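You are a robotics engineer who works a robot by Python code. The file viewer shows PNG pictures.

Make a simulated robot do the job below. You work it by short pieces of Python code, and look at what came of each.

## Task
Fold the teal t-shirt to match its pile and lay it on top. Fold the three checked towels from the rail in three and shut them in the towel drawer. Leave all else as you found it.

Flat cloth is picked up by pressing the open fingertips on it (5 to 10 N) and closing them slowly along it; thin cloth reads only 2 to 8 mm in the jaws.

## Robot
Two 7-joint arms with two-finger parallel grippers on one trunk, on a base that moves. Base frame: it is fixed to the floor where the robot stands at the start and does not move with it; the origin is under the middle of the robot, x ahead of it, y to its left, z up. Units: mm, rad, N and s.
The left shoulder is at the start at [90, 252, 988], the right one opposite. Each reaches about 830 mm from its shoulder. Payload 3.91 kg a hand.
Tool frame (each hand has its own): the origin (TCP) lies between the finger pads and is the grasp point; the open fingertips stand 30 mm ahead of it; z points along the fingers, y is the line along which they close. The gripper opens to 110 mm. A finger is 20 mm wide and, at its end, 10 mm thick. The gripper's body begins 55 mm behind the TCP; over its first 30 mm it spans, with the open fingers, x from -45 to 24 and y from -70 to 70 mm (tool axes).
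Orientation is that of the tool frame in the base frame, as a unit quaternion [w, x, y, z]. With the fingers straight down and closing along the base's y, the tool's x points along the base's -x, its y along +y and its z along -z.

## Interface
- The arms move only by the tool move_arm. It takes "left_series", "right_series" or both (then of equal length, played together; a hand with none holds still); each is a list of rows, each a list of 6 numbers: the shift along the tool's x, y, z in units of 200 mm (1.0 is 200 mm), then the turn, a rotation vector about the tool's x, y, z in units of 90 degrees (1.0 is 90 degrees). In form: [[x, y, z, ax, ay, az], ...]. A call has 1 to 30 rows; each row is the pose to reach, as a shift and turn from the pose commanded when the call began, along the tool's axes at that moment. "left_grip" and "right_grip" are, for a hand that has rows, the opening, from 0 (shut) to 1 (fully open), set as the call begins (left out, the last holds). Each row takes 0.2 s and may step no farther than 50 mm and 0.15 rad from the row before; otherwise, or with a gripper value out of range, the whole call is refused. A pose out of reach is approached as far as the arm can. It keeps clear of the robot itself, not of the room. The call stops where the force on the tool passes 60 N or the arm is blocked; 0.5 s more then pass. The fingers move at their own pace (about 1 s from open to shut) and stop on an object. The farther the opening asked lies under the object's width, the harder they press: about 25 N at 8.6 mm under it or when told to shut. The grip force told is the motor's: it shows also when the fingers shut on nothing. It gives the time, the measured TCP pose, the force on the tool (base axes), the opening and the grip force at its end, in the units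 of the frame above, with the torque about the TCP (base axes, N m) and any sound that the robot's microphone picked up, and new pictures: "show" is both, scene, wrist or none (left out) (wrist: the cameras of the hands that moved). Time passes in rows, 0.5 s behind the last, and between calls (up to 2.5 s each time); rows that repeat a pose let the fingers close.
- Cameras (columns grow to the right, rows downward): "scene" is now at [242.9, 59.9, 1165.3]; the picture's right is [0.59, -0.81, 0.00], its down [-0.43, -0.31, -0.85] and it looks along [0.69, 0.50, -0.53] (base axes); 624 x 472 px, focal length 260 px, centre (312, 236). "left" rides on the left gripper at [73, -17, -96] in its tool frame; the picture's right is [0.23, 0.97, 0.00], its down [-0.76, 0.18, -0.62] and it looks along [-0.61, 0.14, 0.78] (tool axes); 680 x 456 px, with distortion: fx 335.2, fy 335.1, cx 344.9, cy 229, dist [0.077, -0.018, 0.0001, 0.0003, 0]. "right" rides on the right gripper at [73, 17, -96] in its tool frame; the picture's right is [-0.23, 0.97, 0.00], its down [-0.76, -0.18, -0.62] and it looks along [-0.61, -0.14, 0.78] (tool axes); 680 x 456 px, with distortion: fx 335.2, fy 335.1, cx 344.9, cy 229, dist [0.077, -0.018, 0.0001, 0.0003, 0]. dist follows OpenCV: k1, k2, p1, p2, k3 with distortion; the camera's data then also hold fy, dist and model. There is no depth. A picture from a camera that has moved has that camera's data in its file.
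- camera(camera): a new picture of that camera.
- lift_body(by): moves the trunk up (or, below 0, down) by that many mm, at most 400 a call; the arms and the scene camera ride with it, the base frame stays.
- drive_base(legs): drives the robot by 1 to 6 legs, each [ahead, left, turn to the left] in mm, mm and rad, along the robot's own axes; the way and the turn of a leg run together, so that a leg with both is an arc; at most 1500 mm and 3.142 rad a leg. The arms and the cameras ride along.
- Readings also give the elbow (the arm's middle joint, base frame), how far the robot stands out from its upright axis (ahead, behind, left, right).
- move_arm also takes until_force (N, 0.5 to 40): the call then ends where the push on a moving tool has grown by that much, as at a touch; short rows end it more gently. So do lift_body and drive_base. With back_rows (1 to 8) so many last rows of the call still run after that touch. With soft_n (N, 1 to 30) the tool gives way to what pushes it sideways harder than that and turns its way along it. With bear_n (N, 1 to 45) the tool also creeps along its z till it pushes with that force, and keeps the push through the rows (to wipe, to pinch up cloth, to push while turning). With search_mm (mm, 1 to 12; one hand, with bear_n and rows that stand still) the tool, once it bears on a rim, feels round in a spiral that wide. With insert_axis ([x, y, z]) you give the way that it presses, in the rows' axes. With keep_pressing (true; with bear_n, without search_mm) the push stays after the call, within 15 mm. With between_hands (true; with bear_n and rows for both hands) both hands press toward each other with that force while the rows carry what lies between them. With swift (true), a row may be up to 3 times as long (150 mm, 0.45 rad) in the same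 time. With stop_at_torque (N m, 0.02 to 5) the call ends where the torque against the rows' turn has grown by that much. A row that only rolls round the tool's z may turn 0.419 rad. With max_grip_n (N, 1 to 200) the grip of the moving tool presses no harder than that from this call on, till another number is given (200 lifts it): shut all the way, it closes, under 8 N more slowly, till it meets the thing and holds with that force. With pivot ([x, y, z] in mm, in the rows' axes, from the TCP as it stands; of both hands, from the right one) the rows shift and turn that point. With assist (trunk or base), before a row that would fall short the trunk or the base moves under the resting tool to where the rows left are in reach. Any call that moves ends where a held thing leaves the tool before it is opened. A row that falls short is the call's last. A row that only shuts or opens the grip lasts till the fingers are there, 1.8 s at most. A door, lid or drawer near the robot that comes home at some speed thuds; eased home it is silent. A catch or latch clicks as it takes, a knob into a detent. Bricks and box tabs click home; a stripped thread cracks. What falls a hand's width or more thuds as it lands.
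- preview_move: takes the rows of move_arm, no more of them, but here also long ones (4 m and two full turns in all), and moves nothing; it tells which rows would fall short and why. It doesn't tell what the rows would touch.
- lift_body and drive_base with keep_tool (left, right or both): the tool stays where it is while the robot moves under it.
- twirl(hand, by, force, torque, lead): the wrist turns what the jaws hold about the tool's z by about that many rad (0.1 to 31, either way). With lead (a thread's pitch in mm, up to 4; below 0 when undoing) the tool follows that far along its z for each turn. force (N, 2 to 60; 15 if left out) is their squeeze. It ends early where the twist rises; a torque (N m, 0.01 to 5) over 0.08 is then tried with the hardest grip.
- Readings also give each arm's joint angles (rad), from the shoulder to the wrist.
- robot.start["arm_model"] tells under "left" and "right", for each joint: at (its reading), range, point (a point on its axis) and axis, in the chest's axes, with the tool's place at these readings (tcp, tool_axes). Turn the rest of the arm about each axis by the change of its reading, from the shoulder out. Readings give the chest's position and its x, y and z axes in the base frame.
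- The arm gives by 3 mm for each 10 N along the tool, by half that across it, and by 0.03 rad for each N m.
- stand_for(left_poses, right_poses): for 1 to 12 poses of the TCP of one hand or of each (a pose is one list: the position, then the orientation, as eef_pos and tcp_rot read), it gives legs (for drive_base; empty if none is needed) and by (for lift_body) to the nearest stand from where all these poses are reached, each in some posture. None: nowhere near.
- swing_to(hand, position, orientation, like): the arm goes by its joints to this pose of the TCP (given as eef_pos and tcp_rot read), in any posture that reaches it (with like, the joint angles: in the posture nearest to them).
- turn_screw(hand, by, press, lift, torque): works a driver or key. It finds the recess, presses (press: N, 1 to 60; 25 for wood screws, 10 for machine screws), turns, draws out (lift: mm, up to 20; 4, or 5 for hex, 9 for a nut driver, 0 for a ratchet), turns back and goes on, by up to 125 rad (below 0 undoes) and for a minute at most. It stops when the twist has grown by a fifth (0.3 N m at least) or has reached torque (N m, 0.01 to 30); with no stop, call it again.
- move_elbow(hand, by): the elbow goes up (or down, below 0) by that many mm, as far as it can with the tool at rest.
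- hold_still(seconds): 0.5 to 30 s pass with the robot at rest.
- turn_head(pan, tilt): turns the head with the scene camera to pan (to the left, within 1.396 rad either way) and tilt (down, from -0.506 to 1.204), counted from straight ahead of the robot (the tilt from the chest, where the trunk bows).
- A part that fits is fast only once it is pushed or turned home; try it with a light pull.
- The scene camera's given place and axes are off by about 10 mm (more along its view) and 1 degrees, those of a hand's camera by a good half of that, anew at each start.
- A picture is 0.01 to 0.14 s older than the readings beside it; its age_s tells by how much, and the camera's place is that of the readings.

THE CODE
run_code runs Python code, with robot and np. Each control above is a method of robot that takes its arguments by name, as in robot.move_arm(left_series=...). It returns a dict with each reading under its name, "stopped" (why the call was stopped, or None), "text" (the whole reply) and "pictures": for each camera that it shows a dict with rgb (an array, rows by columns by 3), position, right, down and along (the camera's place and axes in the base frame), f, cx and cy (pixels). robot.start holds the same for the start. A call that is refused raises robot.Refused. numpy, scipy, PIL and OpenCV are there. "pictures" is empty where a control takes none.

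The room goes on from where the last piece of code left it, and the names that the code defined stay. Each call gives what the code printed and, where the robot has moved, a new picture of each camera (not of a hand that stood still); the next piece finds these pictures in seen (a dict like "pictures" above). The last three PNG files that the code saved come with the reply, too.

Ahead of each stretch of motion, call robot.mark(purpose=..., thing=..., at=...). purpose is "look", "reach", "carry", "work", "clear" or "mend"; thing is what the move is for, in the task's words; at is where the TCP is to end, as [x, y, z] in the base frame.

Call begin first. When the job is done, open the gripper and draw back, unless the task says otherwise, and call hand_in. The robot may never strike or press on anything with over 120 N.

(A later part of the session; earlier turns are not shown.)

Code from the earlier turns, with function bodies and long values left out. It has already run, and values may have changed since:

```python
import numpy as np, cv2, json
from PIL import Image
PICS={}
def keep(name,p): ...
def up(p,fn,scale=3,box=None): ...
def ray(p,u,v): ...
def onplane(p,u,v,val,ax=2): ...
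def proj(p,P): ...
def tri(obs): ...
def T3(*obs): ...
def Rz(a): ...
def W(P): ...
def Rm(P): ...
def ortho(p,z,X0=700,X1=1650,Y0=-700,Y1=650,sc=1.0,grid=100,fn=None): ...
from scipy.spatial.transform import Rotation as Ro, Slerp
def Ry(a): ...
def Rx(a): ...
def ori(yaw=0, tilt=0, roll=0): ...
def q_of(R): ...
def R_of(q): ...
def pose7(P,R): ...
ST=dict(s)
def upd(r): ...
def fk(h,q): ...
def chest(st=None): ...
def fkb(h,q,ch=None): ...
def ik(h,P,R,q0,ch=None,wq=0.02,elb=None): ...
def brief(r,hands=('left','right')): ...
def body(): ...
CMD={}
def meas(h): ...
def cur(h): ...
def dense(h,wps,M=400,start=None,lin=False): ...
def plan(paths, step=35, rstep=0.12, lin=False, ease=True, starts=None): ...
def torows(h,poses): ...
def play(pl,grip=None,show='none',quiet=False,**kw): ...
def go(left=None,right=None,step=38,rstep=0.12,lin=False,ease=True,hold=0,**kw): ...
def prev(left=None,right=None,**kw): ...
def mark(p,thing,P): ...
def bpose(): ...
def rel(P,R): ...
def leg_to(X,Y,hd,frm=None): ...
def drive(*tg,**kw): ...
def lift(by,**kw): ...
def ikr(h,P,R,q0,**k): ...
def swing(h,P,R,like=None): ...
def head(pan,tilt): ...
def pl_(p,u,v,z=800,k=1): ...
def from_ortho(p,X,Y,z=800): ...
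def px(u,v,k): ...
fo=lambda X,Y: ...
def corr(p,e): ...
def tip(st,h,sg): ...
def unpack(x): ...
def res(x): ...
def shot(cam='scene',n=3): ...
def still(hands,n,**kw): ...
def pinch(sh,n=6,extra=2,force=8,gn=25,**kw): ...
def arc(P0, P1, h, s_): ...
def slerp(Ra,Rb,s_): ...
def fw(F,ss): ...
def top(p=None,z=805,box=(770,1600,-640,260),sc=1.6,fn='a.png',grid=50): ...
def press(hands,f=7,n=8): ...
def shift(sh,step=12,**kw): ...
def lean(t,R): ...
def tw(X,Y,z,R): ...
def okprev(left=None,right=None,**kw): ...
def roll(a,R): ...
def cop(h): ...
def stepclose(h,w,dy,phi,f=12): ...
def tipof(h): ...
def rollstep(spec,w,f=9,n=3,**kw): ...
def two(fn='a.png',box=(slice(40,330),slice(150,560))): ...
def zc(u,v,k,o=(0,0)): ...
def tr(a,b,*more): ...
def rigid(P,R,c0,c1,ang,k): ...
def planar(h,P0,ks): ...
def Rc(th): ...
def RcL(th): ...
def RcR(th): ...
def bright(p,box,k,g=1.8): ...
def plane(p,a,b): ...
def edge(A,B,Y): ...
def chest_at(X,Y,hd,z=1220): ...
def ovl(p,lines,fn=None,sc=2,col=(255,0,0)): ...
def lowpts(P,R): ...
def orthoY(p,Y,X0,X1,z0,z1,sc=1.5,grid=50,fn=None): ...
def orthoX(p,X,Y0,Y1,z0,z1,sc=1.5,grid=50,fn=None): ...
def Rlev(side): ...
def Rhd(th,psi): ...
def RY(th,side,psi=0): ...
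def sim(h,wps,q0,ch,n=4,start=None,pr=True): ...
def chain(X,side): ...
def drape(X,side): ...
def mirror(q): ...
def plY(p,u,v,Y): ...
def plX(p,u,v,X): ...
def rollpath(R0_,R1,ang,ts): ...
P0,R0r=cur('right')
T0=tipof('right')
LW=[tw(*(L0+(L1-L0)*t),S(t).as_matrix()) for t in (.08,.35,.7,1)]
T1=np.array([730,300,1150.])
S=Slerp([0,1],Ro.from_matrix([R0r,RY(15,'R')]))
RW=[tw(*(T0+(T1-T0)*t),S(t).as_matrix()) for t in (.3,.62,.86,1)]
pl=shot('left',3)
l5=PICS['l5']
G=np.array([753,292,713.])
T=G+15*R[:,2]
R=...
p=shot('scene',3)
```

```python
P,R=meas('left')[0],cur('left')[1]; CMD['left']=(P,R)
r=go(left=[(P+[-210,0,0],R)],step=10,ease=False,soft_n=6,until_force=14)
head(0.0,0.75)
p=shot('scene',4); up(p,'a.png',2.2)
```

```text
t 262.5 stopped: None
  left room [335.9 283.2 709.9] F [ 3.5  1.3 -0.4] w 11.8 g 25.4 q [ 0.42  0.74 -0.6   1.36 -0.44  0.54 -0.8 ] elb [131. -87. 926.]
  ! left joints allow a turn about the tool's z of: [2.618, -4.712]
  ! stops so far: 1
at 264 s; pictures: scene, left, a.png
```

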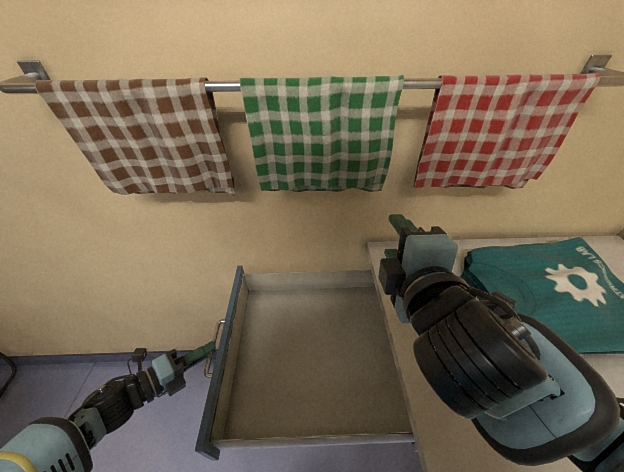

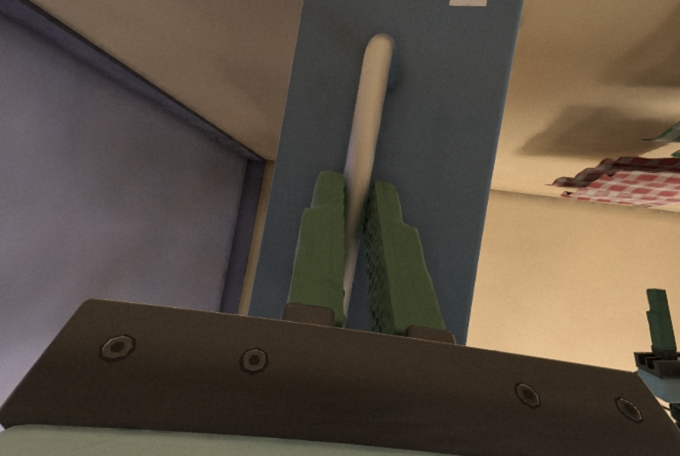

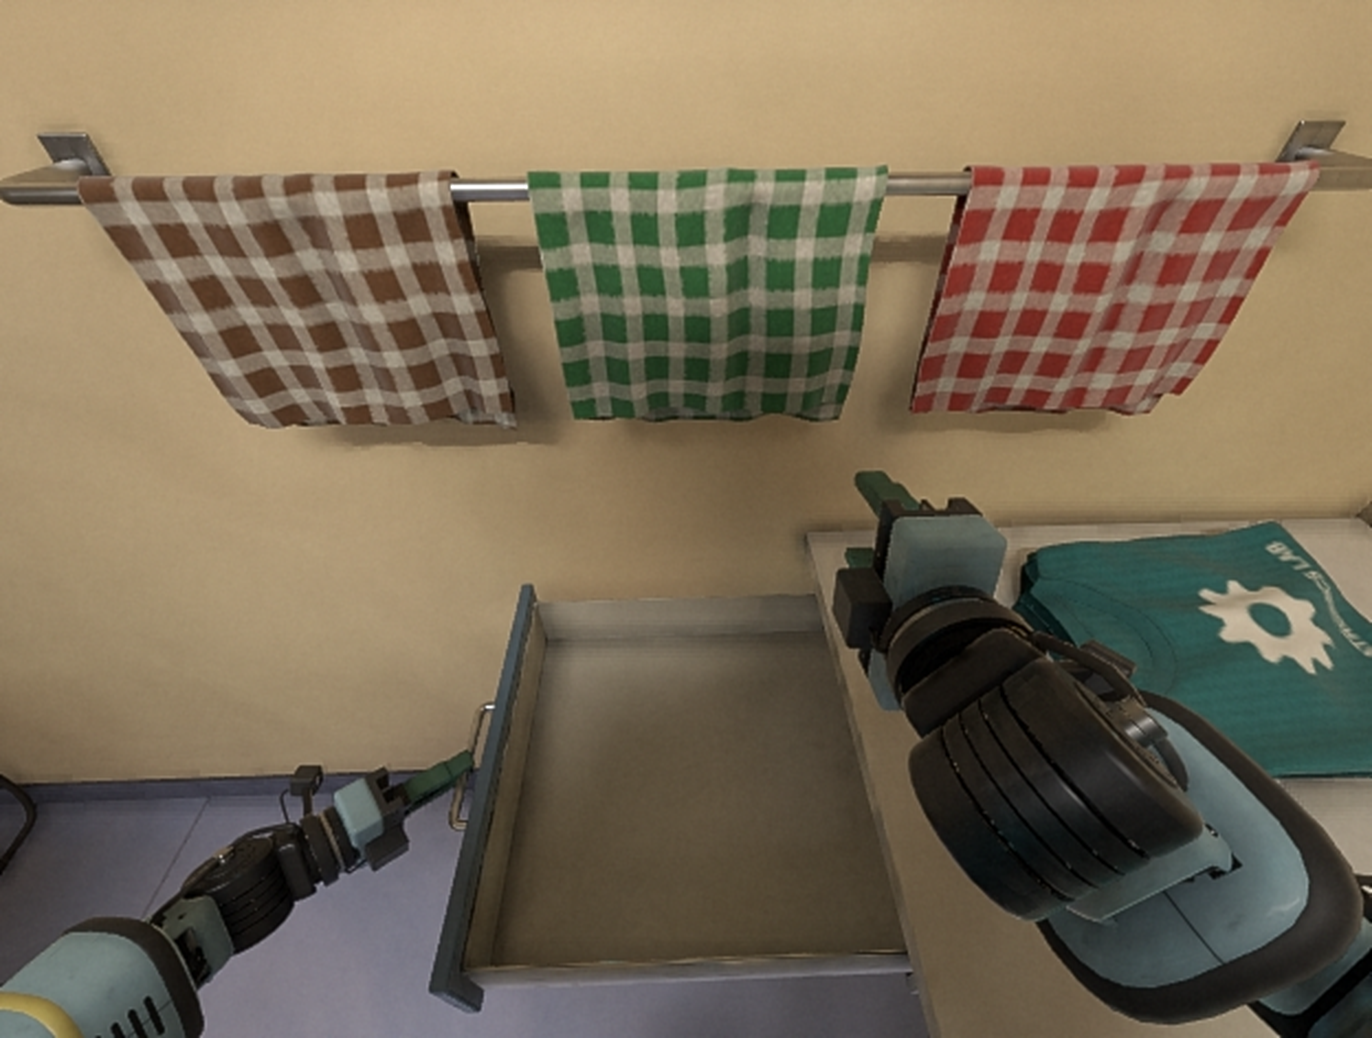

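```python
P,R=meas('left')[0],cur('left')[1]; CMD['left']=(P,R)
r=go(left=[(P+[-52,0,0],R)],step=5,ease=False,soft_n=6,until_force=12)
p=shot('scene',4); PICS['d1']=p
a=ortho(p,772,250,900,20,600,sc=1.4,grid=50); b=ortho(p,676,250,900,20,600,sc=1.4,grid=50)
Image.fromarray(np.hstack([a,b])).save('a.png')
orthoY(p,483,100,1200,1000,1300,sc=1.4,fn='b.png')
print(Rm(p['position']))
```

```text
t 265.4 stopped: stopped in row 6 (left hand): the force on the tool changed by as much as was asked; the commanded pose now lies on the row's line, as far along as the tool got
  left room [321.3 283.4 710. ] F [ 1.7 -1.2 -0.4] w 11.8 g 25.1 q [ 0.43  0.75 -0.59  1.33 -0.44  0.59 -0.79] elb [126. -86. 930.]
  ! left joints allow a turn about the tool's z of: [2.618, -4.712]
  ! stops so far: 1
  ! stopped in row 6 (left hand): the force on the tool changed by as much as was asked; the commanded pose now lies on the row's line, as far along as the tool got
[ 592.59592304    7.228309   1361.84785089]
at 265 s; pictures: scene, left, a.png, b.png
```

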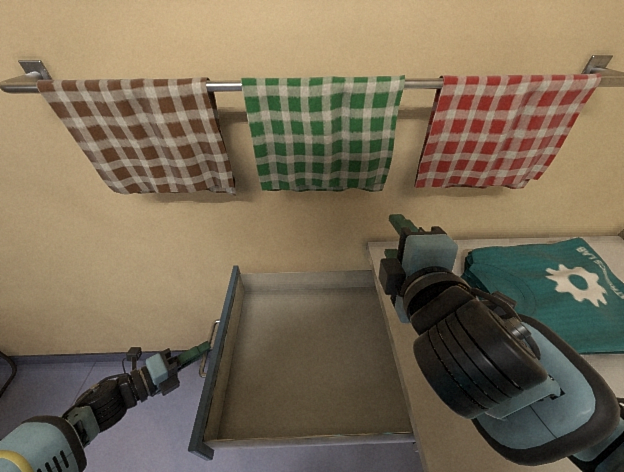

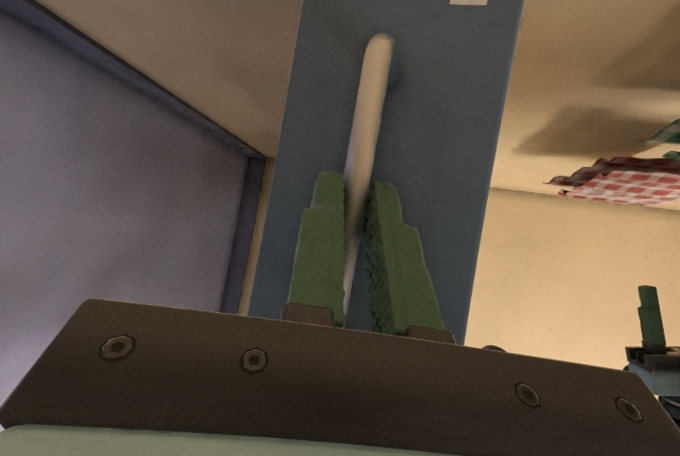

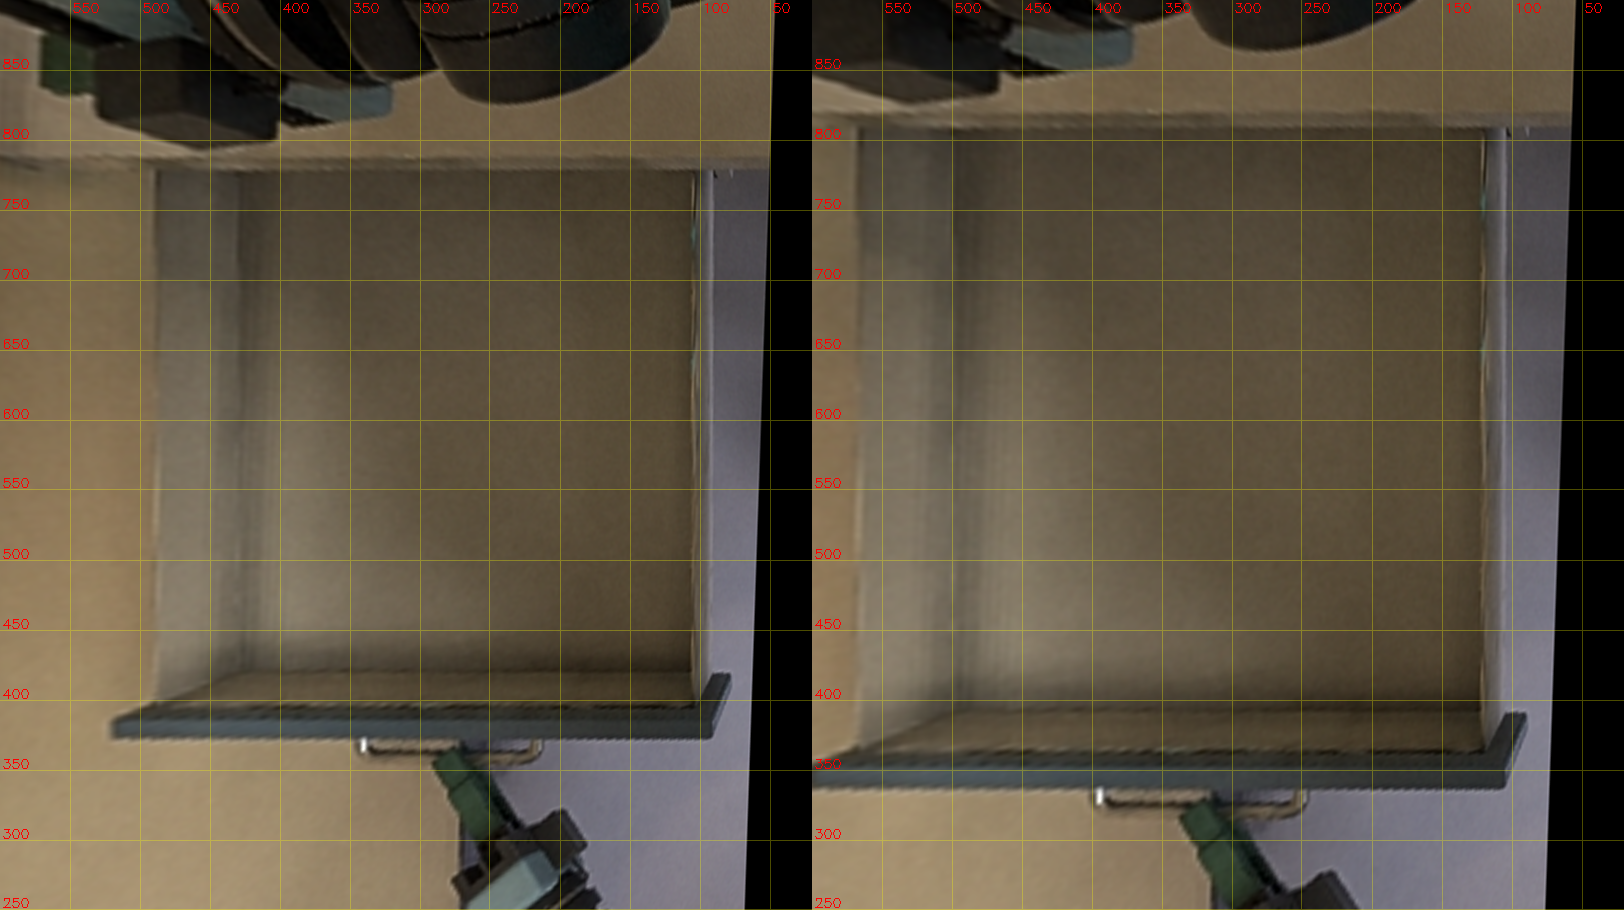

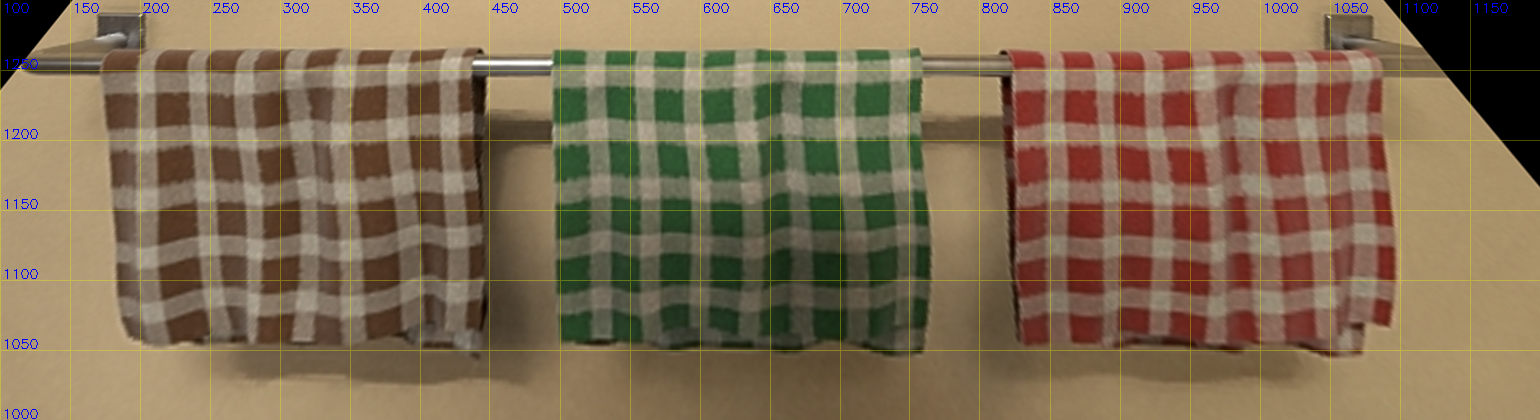

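```python
CMD.clear()
XL,XR=518.,734.
L0=tipof('left'); R0l=cur('left')[1]; T0=tipof('right'); R0r=cur('right')[1]
ch=chest_at(591,-189,88.3,1190)
def leftup(sg):
    ts=[0.0,.25,.55,.82,1]
    RR=rollpath(R0l,RY(0,'R'),sg*np.pi,ts)
    TT=[L0-55*R0l[:,2],np.array([300,280,860.]),np.array([390,350,1040.]),np.array([480,405,1190.]),np.array([XL,435,1247.])]
    return [tw(*T,R) for T,R in zip(TT,RR)]
S=Slerp([0,1],Ro.from_matrix([R0r,RY(0,'R')])); T1=np.array([XR,435,1247.])
RW=[tw(*(T0+(T1-T0)*t),S(t).as_matrix()) for t in (0.0,.2,.5,.8,1)]
for sg in (1,-1):
    print(sg); sim('left',leftup(sg),ST['left_joint angles'],ch,start=cur('left')); prev(left=leftup(sg),right=RW,rstep=.14)
sim('right',RW,ST['right_joint angles'],ch,start=cur('right'));
```

```text
1
l [303. 268. 716.] [ 0.29  0.84 -0.51  1.39 -0.38  0.65 -0.82] 0.0 0.0 elb [ 102. -118.  950.] wr [141. 129. 769.]
l [300. 280. 860.] [-0.01  0.93 -0.12  1.93 -0.57  0.25 -1.2 ] 0.0 0.0 elb [  74. -173.  985.] wr [169. 107. 897.]
l [ 390.  350. 1040.] [ 0.85  1.11 -0.81  2.32 -0.22 -0.67 -2.09] 0.0 0.0 elb [  54.  -30. 1047.] wr [ 306.  147. 1059.]
l [ 480.  405. 1190.] [ 1.56  0.68 -1.12  2.21  0.01 -1.34 -2.98] 0.0 0.0 elb [ 159.  131. 1098.] wr [ 445.  188. 1197.]
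l [ 518.  435. 1247.] [ 2.29  0.49 -1.78  1.99  0.27 -1.47 -2.98] 0.0 0.0 elb [ 218.  156. 1287.] wr [ 518.  215. 1247.]
27 rows: every row is in reach
-1
l [303. 268. 716.] [ 0.29  0.84 -0.51  1.39 -0.38  0.65 -0.82] 0.0 0.0 elb [ 102. -118.  950.] wr [141. 129. 769.]
l [300. 280. 860.] [ 0.04  1.07 -0.27  1.93  0.14  0.22 -0.26] 0.0 0.0 elb [  52. -152. 1016.] wr [169. 107. 897.]
l [ 390.  350. 1040.] [ 0.43  0.56 -0.15  2.32  0.37 -0.73  0.32] 0.0 0.0 elb [169. -80. 902.] wr [ 306.  147. 1059.]
l [ 480.  405. 1190.] [ 0.89 -0.25 -0.18  2.21 -0.17 -1.23  0.9 ] 0.0 0.0 elb [435.  49. 921.] wr [ 446.  188. 1196.]
l [ 518.  435. 1247.] [ 1.07 -0.38 -0.27  1.99 -0.52 -1.21  1.66] 0.0 0.0 elb [478.  82. 971.] wr [ 518.  215. 1247.]
32 rows: every row is in reach
r [ 730.  299. 1081.] [ 1.    0.43 -0.86  2.47 -0.23 -1.71 -0.7 ] 0.0 0.0 elb [969.  49. 946.] wr [ 730.   87. 1138.]
r [ 731.  326. 1114.] [ 1.08  0.41 -0.81  2.41 -0.19 -1.67 -0.73] 0.0 0.0 elb [964.  69. 963.] wr [ 731.  111. 1160.]
r [ 732.  367. 1164.] [ 1.2   0.39 -0.76  2.29 -0.14 -1.58 -0.76] 0.0 0.0 elb [958.  96. 989.] wr [ 732.  149. 1193.]
r [ 733.  408. 1214.] [ 1.31  0.36 -0.72  2.14 -0.11 -1.48 -0.78] 0.0 0.0 elb [ 950.  119. 1017.] wr [ 733.  188. 1225.]
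r [ 734.  435. 1247.] [ 1.38  0.34 -0.7   2.04 -0.1  -1.4  -0.8 ] 0.0 0.0 elb [ 944.  132. 1037.] wr [ 734.  215. 1247.]
at 265 s; pictures: scene
```

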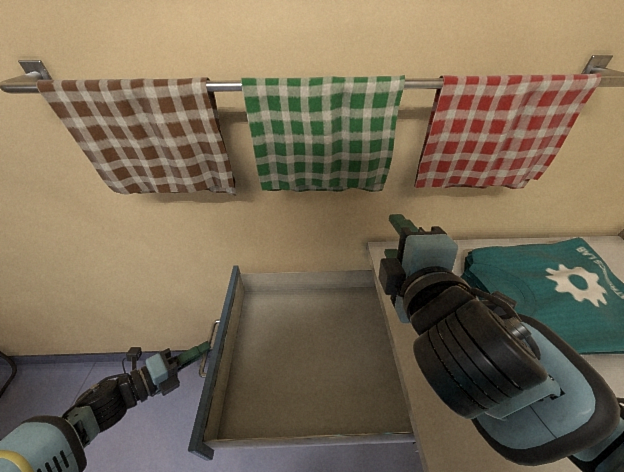

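```python
mark('reach','green checked towel',(XL,470,1247))
still(('left',),1,grip=40,quiet=True)
go(left=leftup(-1),right=RW,rstep=.14,grip=50)
p=shot('scene',4); pl=shot('left',3); pr=shot('right',3)
up(pl,'a.png',2); up(pr,'b.png',2); up(p,'c.png',4,(190,20,470,230))
```

```text
t 273.9 stopped: None
  left room [ 516.3  403.4 1247.3] F [ 0.2 -0.2  0. ] w 49.8 g 0.0 q [ 1.14 -0.24 -0.38  2.02 -0.48 -1.31  1.81] elb [436. 108. 968.]
  right room [ 734.   404.8 1247.6] F [-0.2  1.6  1.5] w 49.9 g 0.0 q [ 1.4   0.33 -0.69  2.06 -0.11 -1.42 -0.81] elb [ 941.  138. 1033.]
  ! left joints allow a turn about the tool's z of: [6.283, -0.175]
  ! right joints allow a turn about the tool's z of: [1.745, -3.84]
  ! stops so far: 1
at 274 s; pictures: scene, right, left, a.png, b.png, c.png
```

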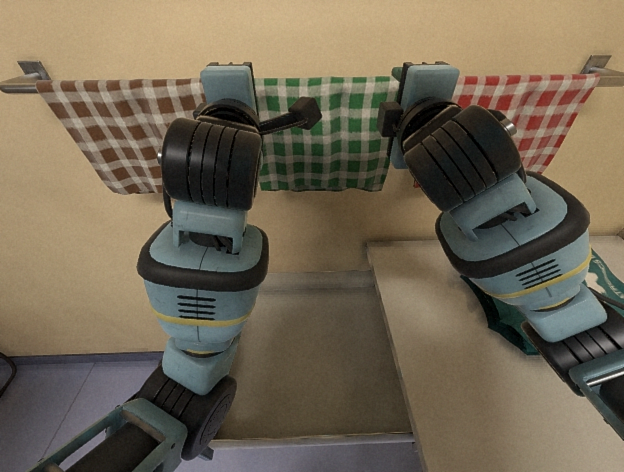

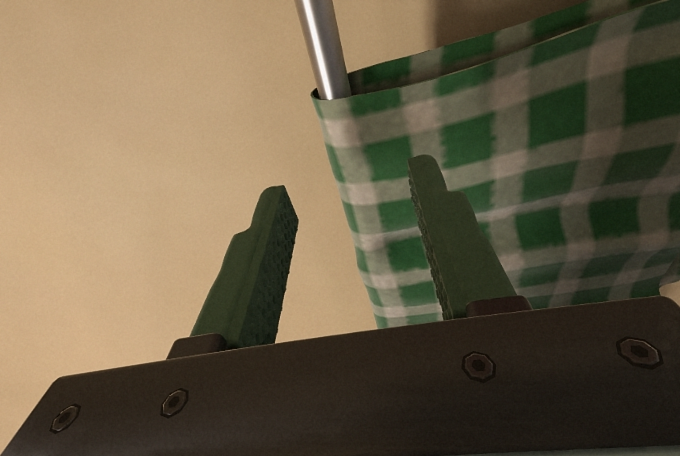

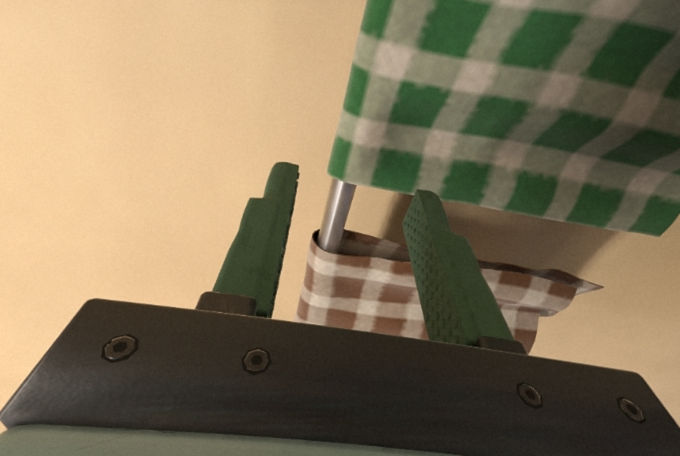

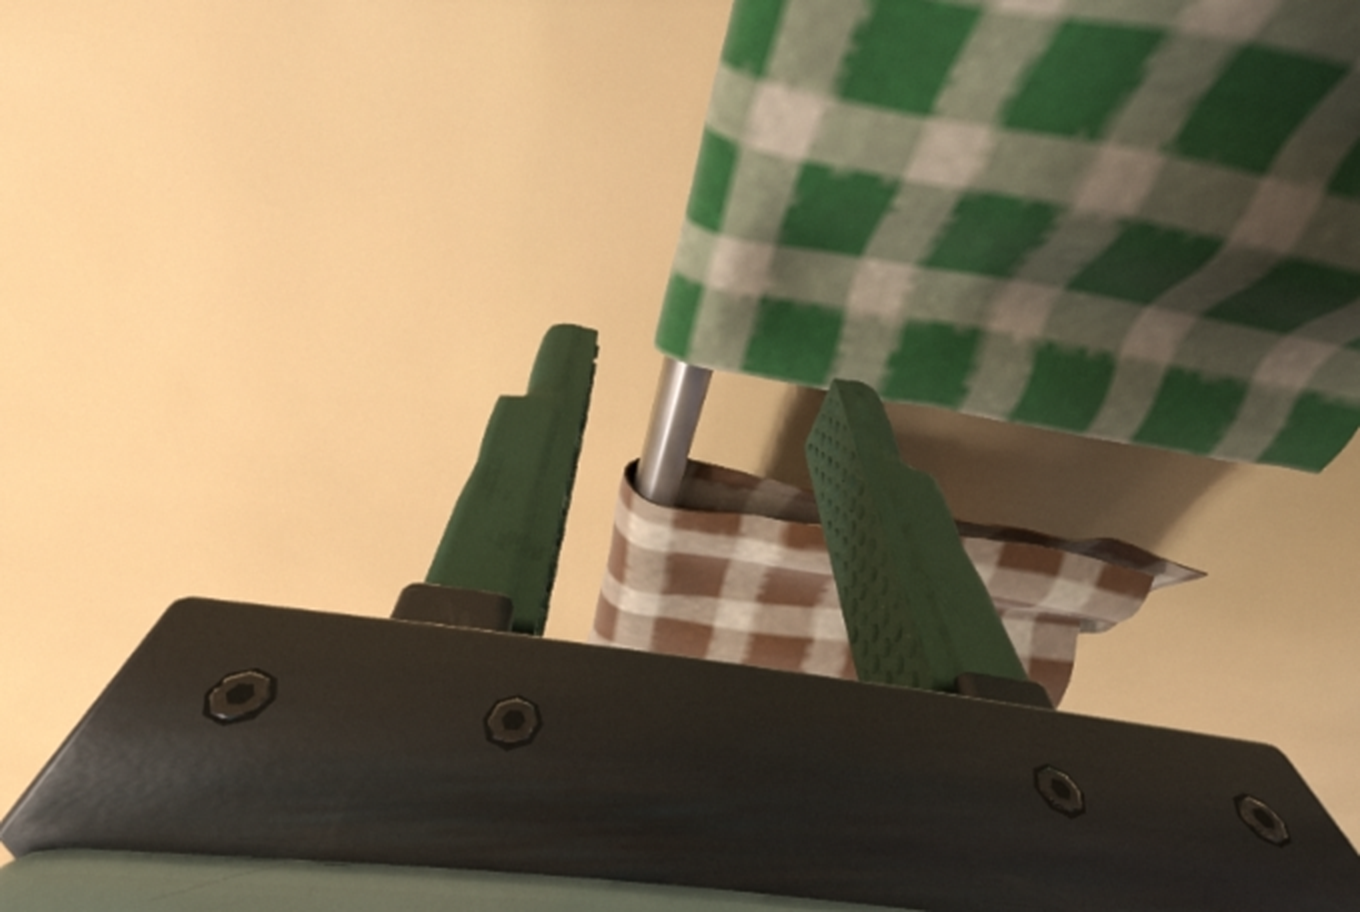

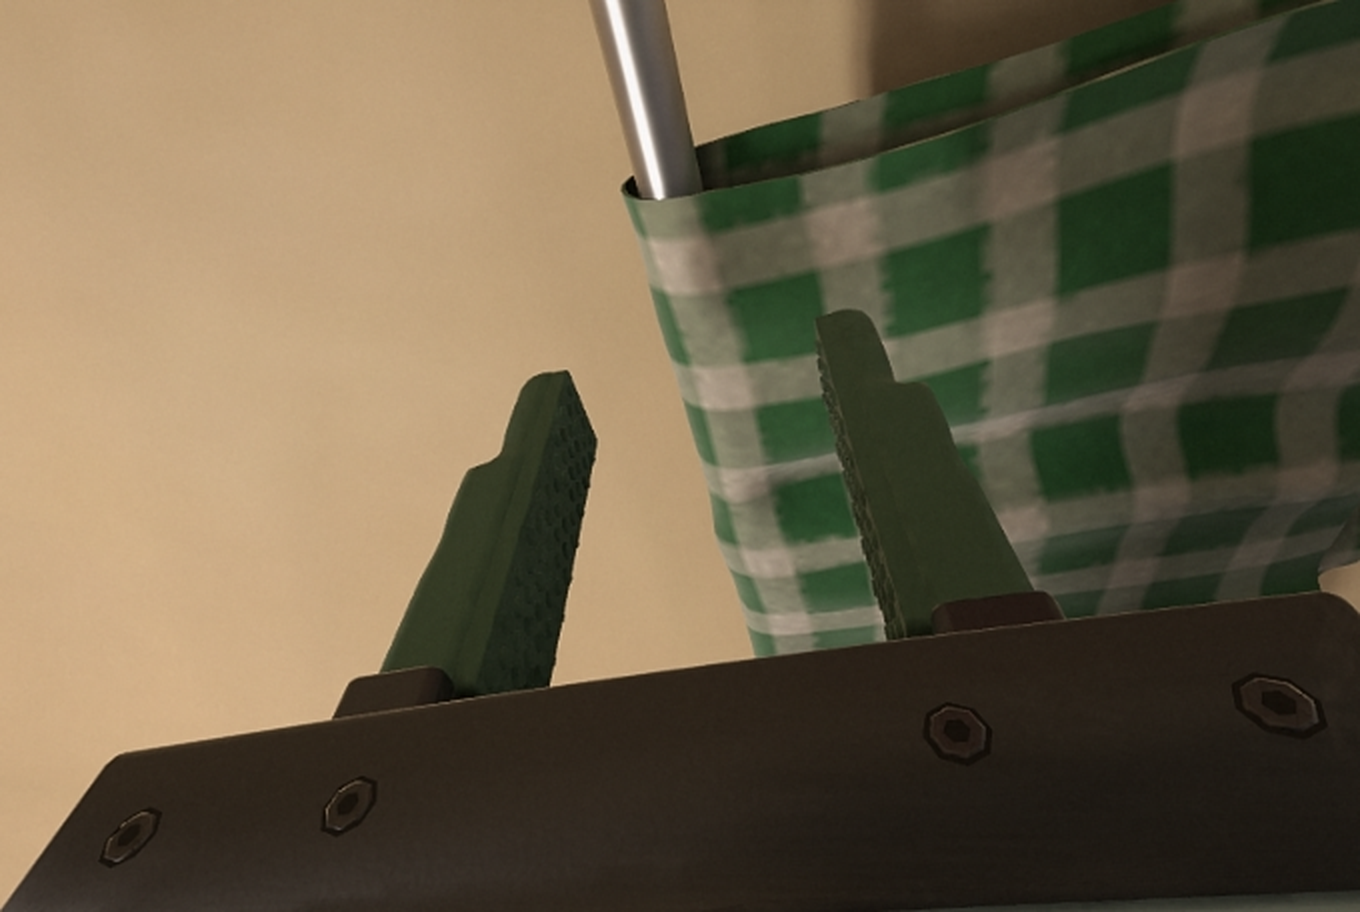

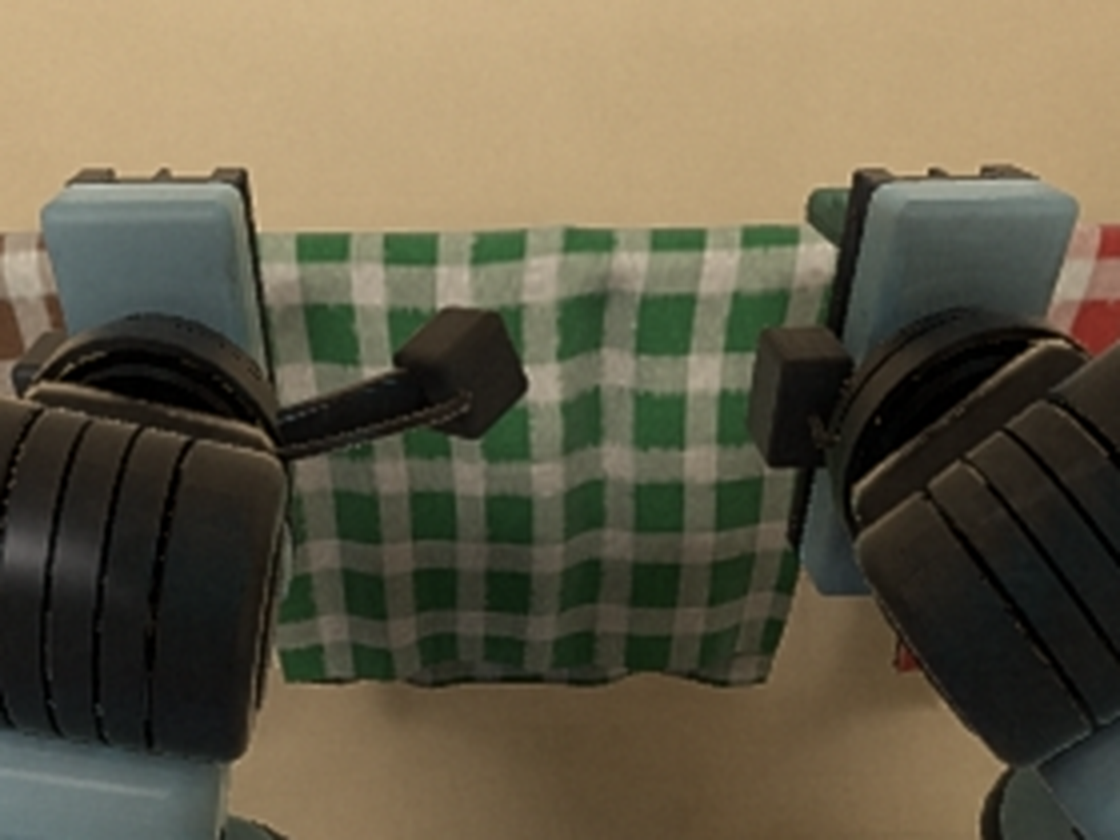

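```python
print(Rm(pl['position']),Rm(pr['position']))
for Y in (470,480,490,500):
    print(Y,'L rail',plY(pl,329.5,190,Y).round(1),plY(pl,353,194,Y).round(1),'green edge',plY(pl,355,183,Y-11).round(),'brown edge',plY(pl,336,253,Y-11).round(),'hem',plY(pl,661,235,Y-11).round())
    print('    R rail',plY(pr,306,50,Y).round(1),plY(pr,343,44,Y).round(1),'edge',plY(pr,346,96,Y-11).round(),'top',plY(pr,311,95,Y).round(1))
# light stripes, row of the first light band
sx=[(365,137),(393,60)]; rx=[(339,131),(356,197),(369,243),(380,285),(388,311)]
for Y in (460,470,480,490): print(Y,[plY(pl,u,v,Y).round()[0] for u,v in sx],[plY(pr,u,v,Y).round()[0] for u,v in rx])
d1=PICS['d1']
print(tr((pr,346,96),(d1,404,88)),tr((pl,355,183),(d1,243,89)),tr((pl,336,253),(d1,205,90)))
print('tip in scene',proj(p,W(tipof('right')+[-10,0,30])),(190+810/4,20+205/4))
```

```text
[ 587.40823644  310.0136145  1264.2606873 ] [ 801.04973815  311.95461847 1233.56119516]
470 L rail [ 487.8  470.  1249.6] [ 488.3  470.  1236.2] green edge [ 502.  459. 1239.] brown edge [ 452.  459. 1238.] hem [ 508.  459. 1068.]
    R rail [ 776.1  470.  1258. ] [ 774.7  470.  1242.4] edge [ 758.  459. 1245.] top [ 758.6  470.  1261.2]
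480 L rail [ 481.5  480.  1248.7] [ 482.1  480.  1234.4] green edge [ 496.  469. 1237.] brown edge [ 443.  469. 1236.] hem [ 503.  469. 1054.]
    R rail [ 774.5  480.  1259.5] [ 773.  480. 1243.] edge [ 755.  469. 1246.] top [ 755.9  480.  1263. ]
490 L rail [ 475.3  490.  1247.8] [ 475.9  490.  1232.7] green edge [ 490.  479. 1235.] brown edge [ 434.  479. 1234.] hem [ 497.  479. 1041.]
    R rail [ 772.9  490.  1261.1] [ 771.4  490.  1243.6] edge [ 752.  479. 1247.] top [ 753.2  490.  1264.8]
500 L rail [ 469.1  500.  1246.8] [ 469.7  500.  1230.9] green edge [ 485.  489. 1234.] brown edge [ 425.  489. 1232.] hem [ 492.  489. 1028.]
    R rail [ 771.4  500.  1262.6] [ 769.7  500.  1244.1] edge [ 749.  489. 1247.] top [ 750.5  500.  1266.5]
460 [np.float64(526.0), np.float64(560.0)] [np.float64(743.0), np.float64(707.0), np.float64(674.0), np.float64(638.0), np.float64(610.0)]
470 [np.float64(522.0), np.float64(558.0)] [np.float64(740.0), np.float64(701.0), np.float64(666.0), np.float64(627.0), np.float64(598.0)]
480 [np.float64(518.0), np.float64(556.0)] [np.float64(736.0), np.float64(694.0), np.float64(657.0), np.float64(616.0), np.float64(585.0)]
490 [np.float64(514.0), np.float64(554.0)] [np.float64(732.0), np.float64(688.0), np.float64(649.0), np.float64(604.0), np.float64(572.0)]
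(array([ 755.2,  471.2, 1247.8]), [2.0, 2.0]) (array([ 496.3,  472.7, 1243.6]), [7.2, 7.2]) (array([ 433.2,  482.1, 1240.6]), [7.1, 7.1])
tip in scene [[392.92294119  73.56147378]] (392.5, 71.25)
at 274 s; pictures: none, as the robot has not moved
```

```python
pl0,pr0=pl,pr
R=RY(0,'R'); XL,XR=521.,732.
go(left=[tw(XL,490,1237,R)],right=[tw(XR,486,1243,R)],step=14)
pl=shot('left',3); pr=shot('right',3)
up(pl,'a.png',2); up(pr,'b.png',2)
```

```text
t 275.5 stopped: None
  left room [ 519.4  458.8 1237.8] F [-0.1 -0.1 -0.1] w 49.8 g 0.0 q [ 1.22 -0.17 -0.37  1.82 -0.44 -1.19  1.92] elb [415. 128. 983.]
  right room [ 732.4  455.1 1244.7] F [-0.1  1.1  1.7] w 49.9 g 0.0 q [ 1.44  0.3  -0.7   1.87 -0.11 -1.27 -0.81] elb [ 931.  145. 1042.]
  ! left joints allow a turn about the tool's z of: [6.283, -0.349]
  ! right joints allow a turn about the tool's z of: [1.745, -3.84]
  ! stops so far: 1
at 276 s; pictures: scene, right, left, a.png, b.png
```

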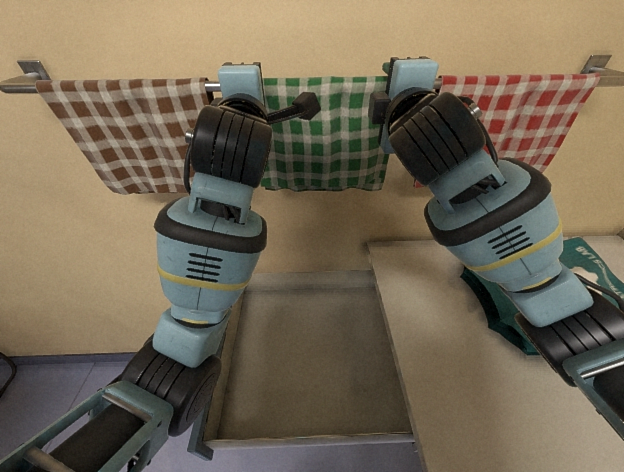

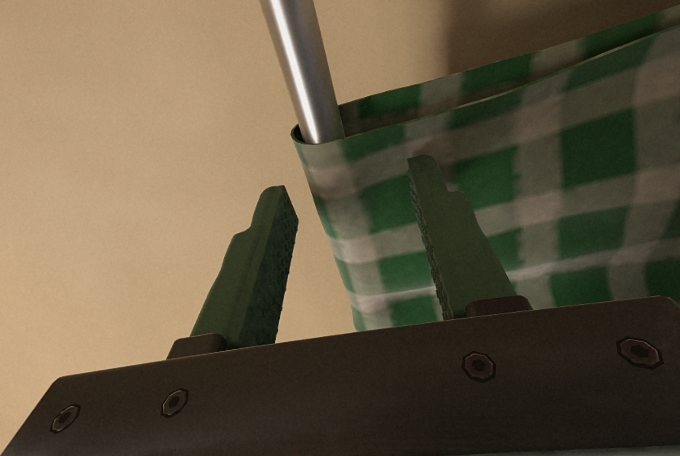

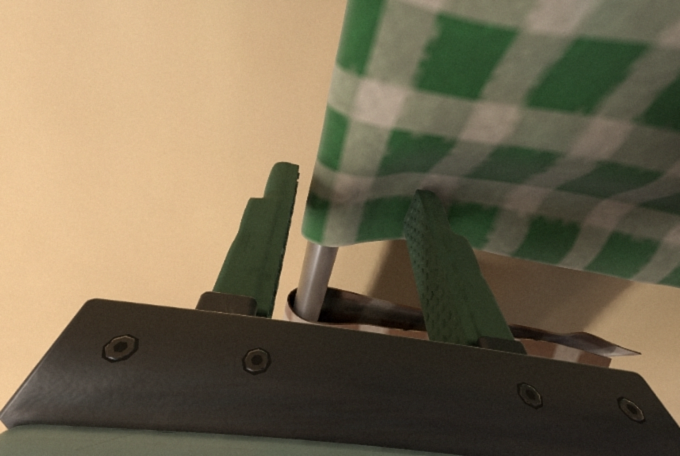

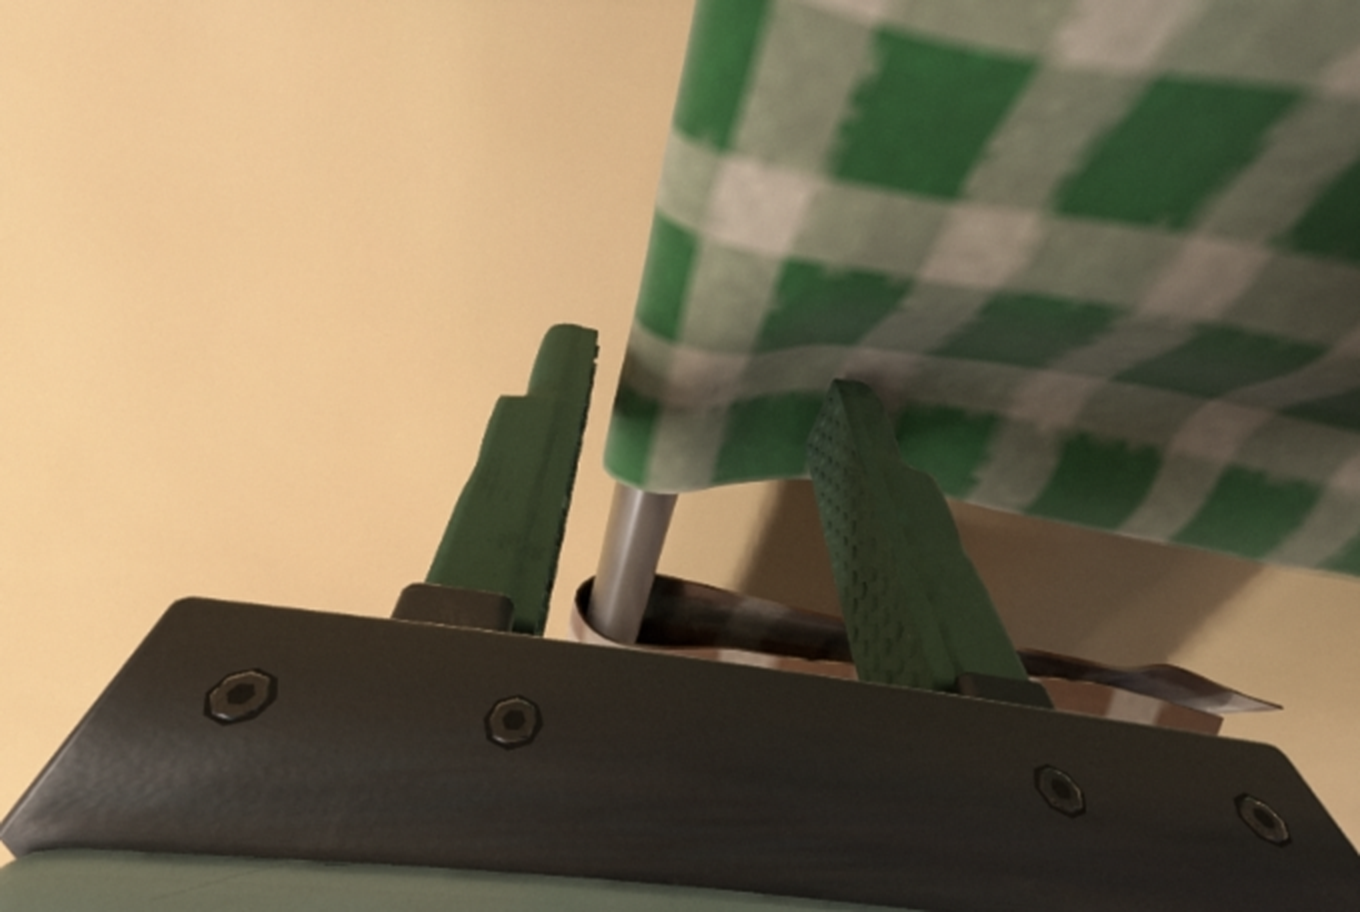

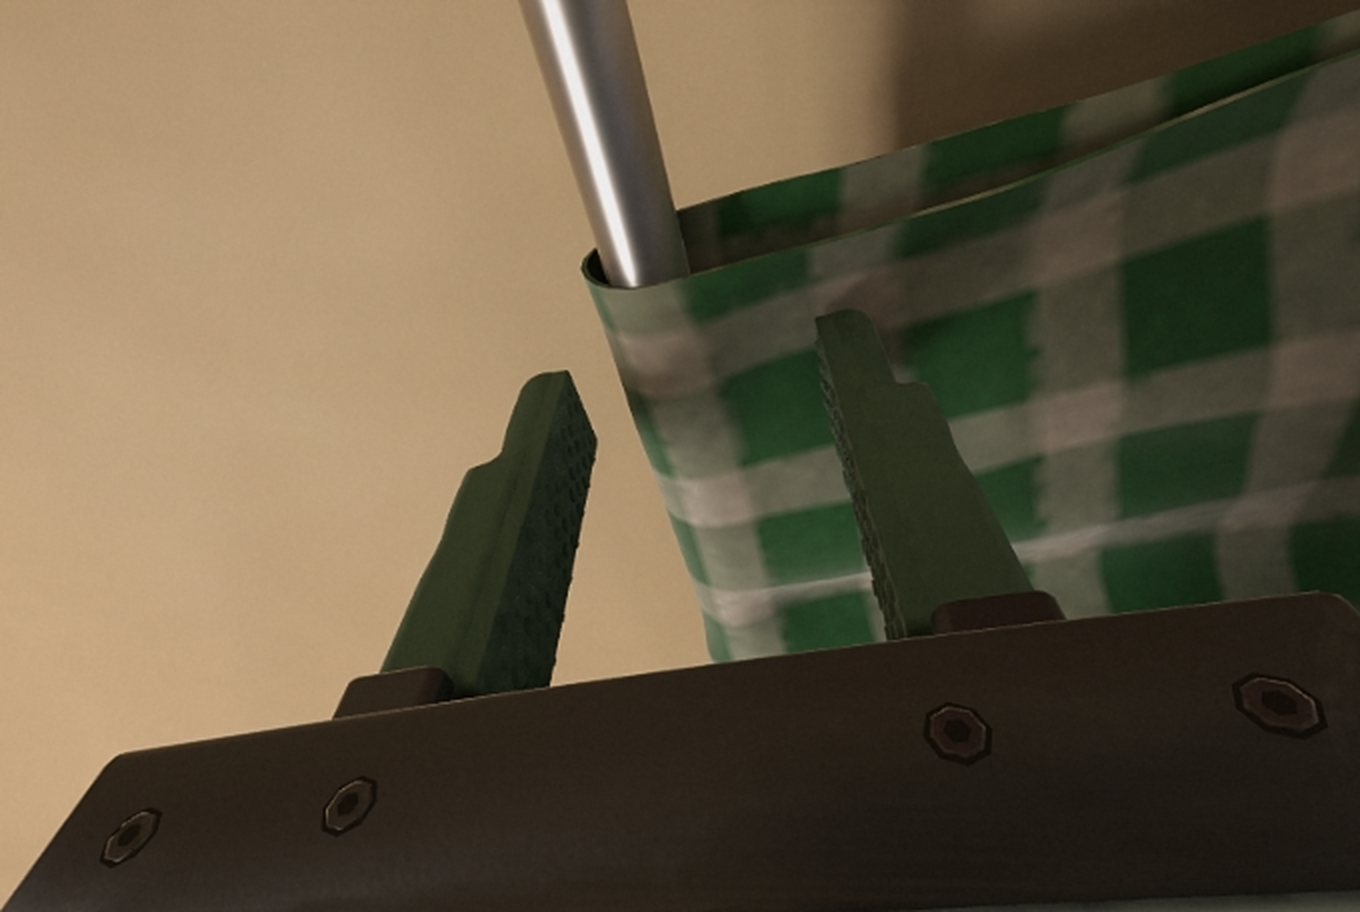

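```python
print('R top',tr((pr0,311,95),(pr,290.5,134)),'R edge at rail',tr((pr0,330,99),(pr,318,143.5)))
print('L corner',tr((pl0,327.5,173),(pl,301.5,231)),'brown top',tr((pl0,311,237),(pl,286.5,301)))
def railfit(p,e1,e2,Ys):
    # e1,e2: pixel on top and bottom outline
    out=[]
    for Y in Ys: a=plY(p,*e1,Y); b=plY(p,*e2,Y); out.append((Y,round((a[2]+b[2])/2,1),round(a[2]-b[2],2)))
    return out
Ys=(480,485,490,495,500)
print(railfit(pr0,(306,50),(343,44),Ys)); print(railfit(pr,(279,60),(326,53),Ys))
print(railfit(pl0,(326,205),(349,208),Ys)); print(railfit(pl,(301,270),(330,274),Ys))
```

```text
R top (array([ 753.6,  488.8, 1264.6]), [0.1, 0.1]) R edge at rail (array([ 752.2,  478.4, 1253.8]), [0.6, 0.6])
L corner (array([ 486.3,  490.9, 1251.4]), [0.1, 0.1]) brown top (array([ 435. ,  489.3, 1252.1]), [0.3, 0.3])
[(480, np.float64(1251.3), np.float64(16.53)), (485, np.float64(1251.8), np.float64(17.02)), (490, np.float64(1252.3), np.float64(17.51)), (495, np.float64(1252.8), np.float64(18.0)), (500, np.float64(1253.4), np.float64(18.49))]
[(480, np.float64(1250.3), np.float64(14.97)), (485, np.float64(1251.1), np.float64(15.6)), (490, np.float64(1252.0), np.float64(16.24)), (495, np.float64(1252.8), np.float64(16.88)), (500, np.float64(1253.6), np.float64(17.52))]
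[(480, np.float64(1241.4), np.float64(14.27)), (485, np.float64(1240.7), np.float64(14.69)), (490, np.float64(1240.1), np.float64(15.11)), (495, np.float64(1239.4), np.float64(15.53)), (500, np.float64(1238.7), np.float64(15.95))]
[(480, np.float64(1241.0), np.float64(14.26)), (485, np.float64(1240.5), np.float64(14.88)), (490, np.float64(1239.9), np.float64(15.5)), (495, np.float64(1239.3), np.float64(16.12)), (500, np.float64(1238.7), np.float64(16.74))]
at 276 s; pictures: none, as the robot has not moved
```

```python
mark('work','green checked towel',(XL,515,1230))
go(left=[tw(XL,495.5,1232,R)],right=[tw(XR,494.5,1238,R)],step=6,quiet=True)
b0={h:meas(h)[0] for h in ('left','right')}
try:
    r=still(('left','right'),4,bear_n=4,insert_axis=[0,1,0])
except robot.Refused as e: print('refused',e)
print({h:(meas(h)[0]-b0[h]).round(1) for h in b0})
```

```text
t 278.3 stopped: None
  left room [ 519.1  464.1 1229.6] F [-0.3 -0.8  4.4] w 50.8 g 2.0 q [ 1.2  -0.17 -0.37  1.8  -0.44 -1.15  1.93] elb [413. 125. 979.]
  right room [ 732.4  463.1 1236.7] F [-0.5  1.4  1.8] w 49.9 g 0.0 q [ 1.43  0.29 -0.7   1.84 -0.12 -1.24 -0.8 ] elb [ 931.  144. 1039.]
  ! left joints allow a turn about the tool's z of: [6.283, -0.349]
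  ! right joints allow a turn about the tool's z of: [1.745, -3.84]
  ! stops so far: 1
{'left': array([ 0. , -0.3, -2.7]), 'right': array([-0. , -0.7, -2.1])}
at 278 s; pictures: scene, right, left
```

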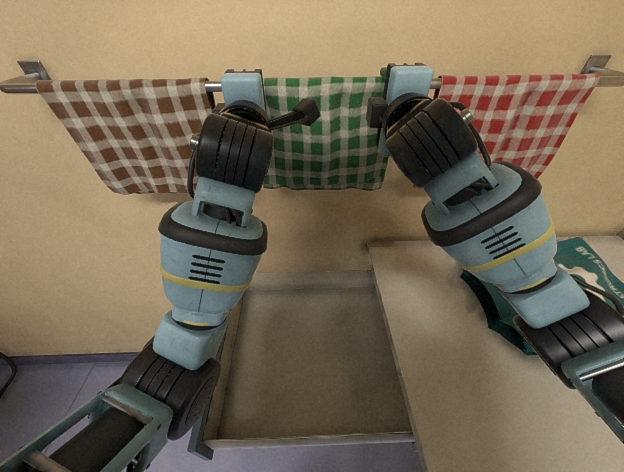

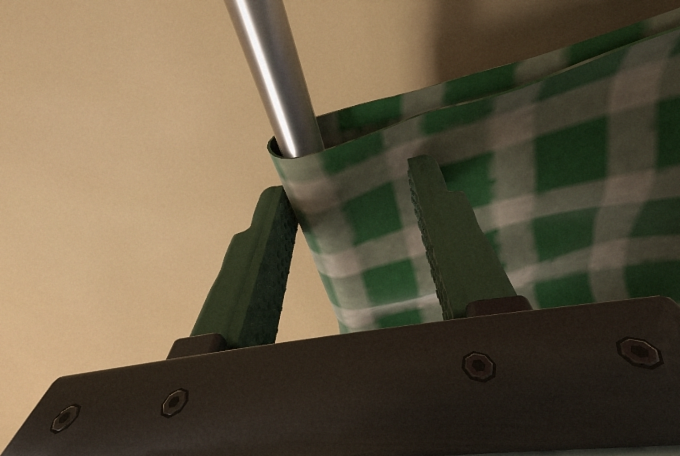

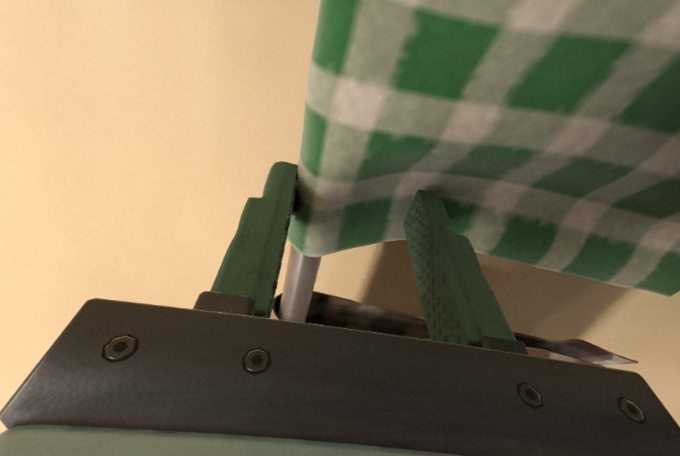

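```python
def feed(d,f=5.5,n0=3,st=5):
    pl={}
    n=int(np.ceil(abs(d if np.isscalar(d) else max(d.values()))/st))
    for h in ('left','right'):
        P,R=cur(h); P=np.r_[P[:2],meas(h)[0][2]]; CMD[h]=(P,R); dd=d if np.isscalar(d) else d[h]
        pl[h]=[(P,R)]*n0+[(P+[0,dd*(i+1)/n,0],R) for i in range(n)]
    r=play(pl,bear_n=f,insert_axis=[0,1,0])
    for h in pl: CMD[h]=(np.r_[CMD[h][0][:2],meas(h)[0][2]],CMD[h][1])
    return r
feed(50)
p=shot('scene',4); pl=shot('left',3); pr=shot('right',3)
orthoY(p,483,400,900,950,1300,sc=2,fn='a.png')
```

```text
t 281.5 stopped: None
  left room [ 519.   512.5 1229.6] F [ 0.1 -2.   5.2] w 50.9 g 2.0 q [ 1.28 -0.17 -0.32  1.6  -0.43 -1.03  1.96] elb [ 415.  142. 1002.]
  right room [ 733.4  512.2 1233.1] F [-0.2  0.   4.2] w 50.5 g 1.5 q [ 1.47  0.25 -0.7   1.63 -0.13 -1.09 -0.78] elb [ 917.  154. 1052.]
  ! left joints allow a turn about the tool's z of: [6.283, -0.349]
  ! right joints allow a turn about the tool's z of: [1.92, -3.84]
  ! stops so far: 1
at 283 s; pictures: scene, right, left, a.png
```

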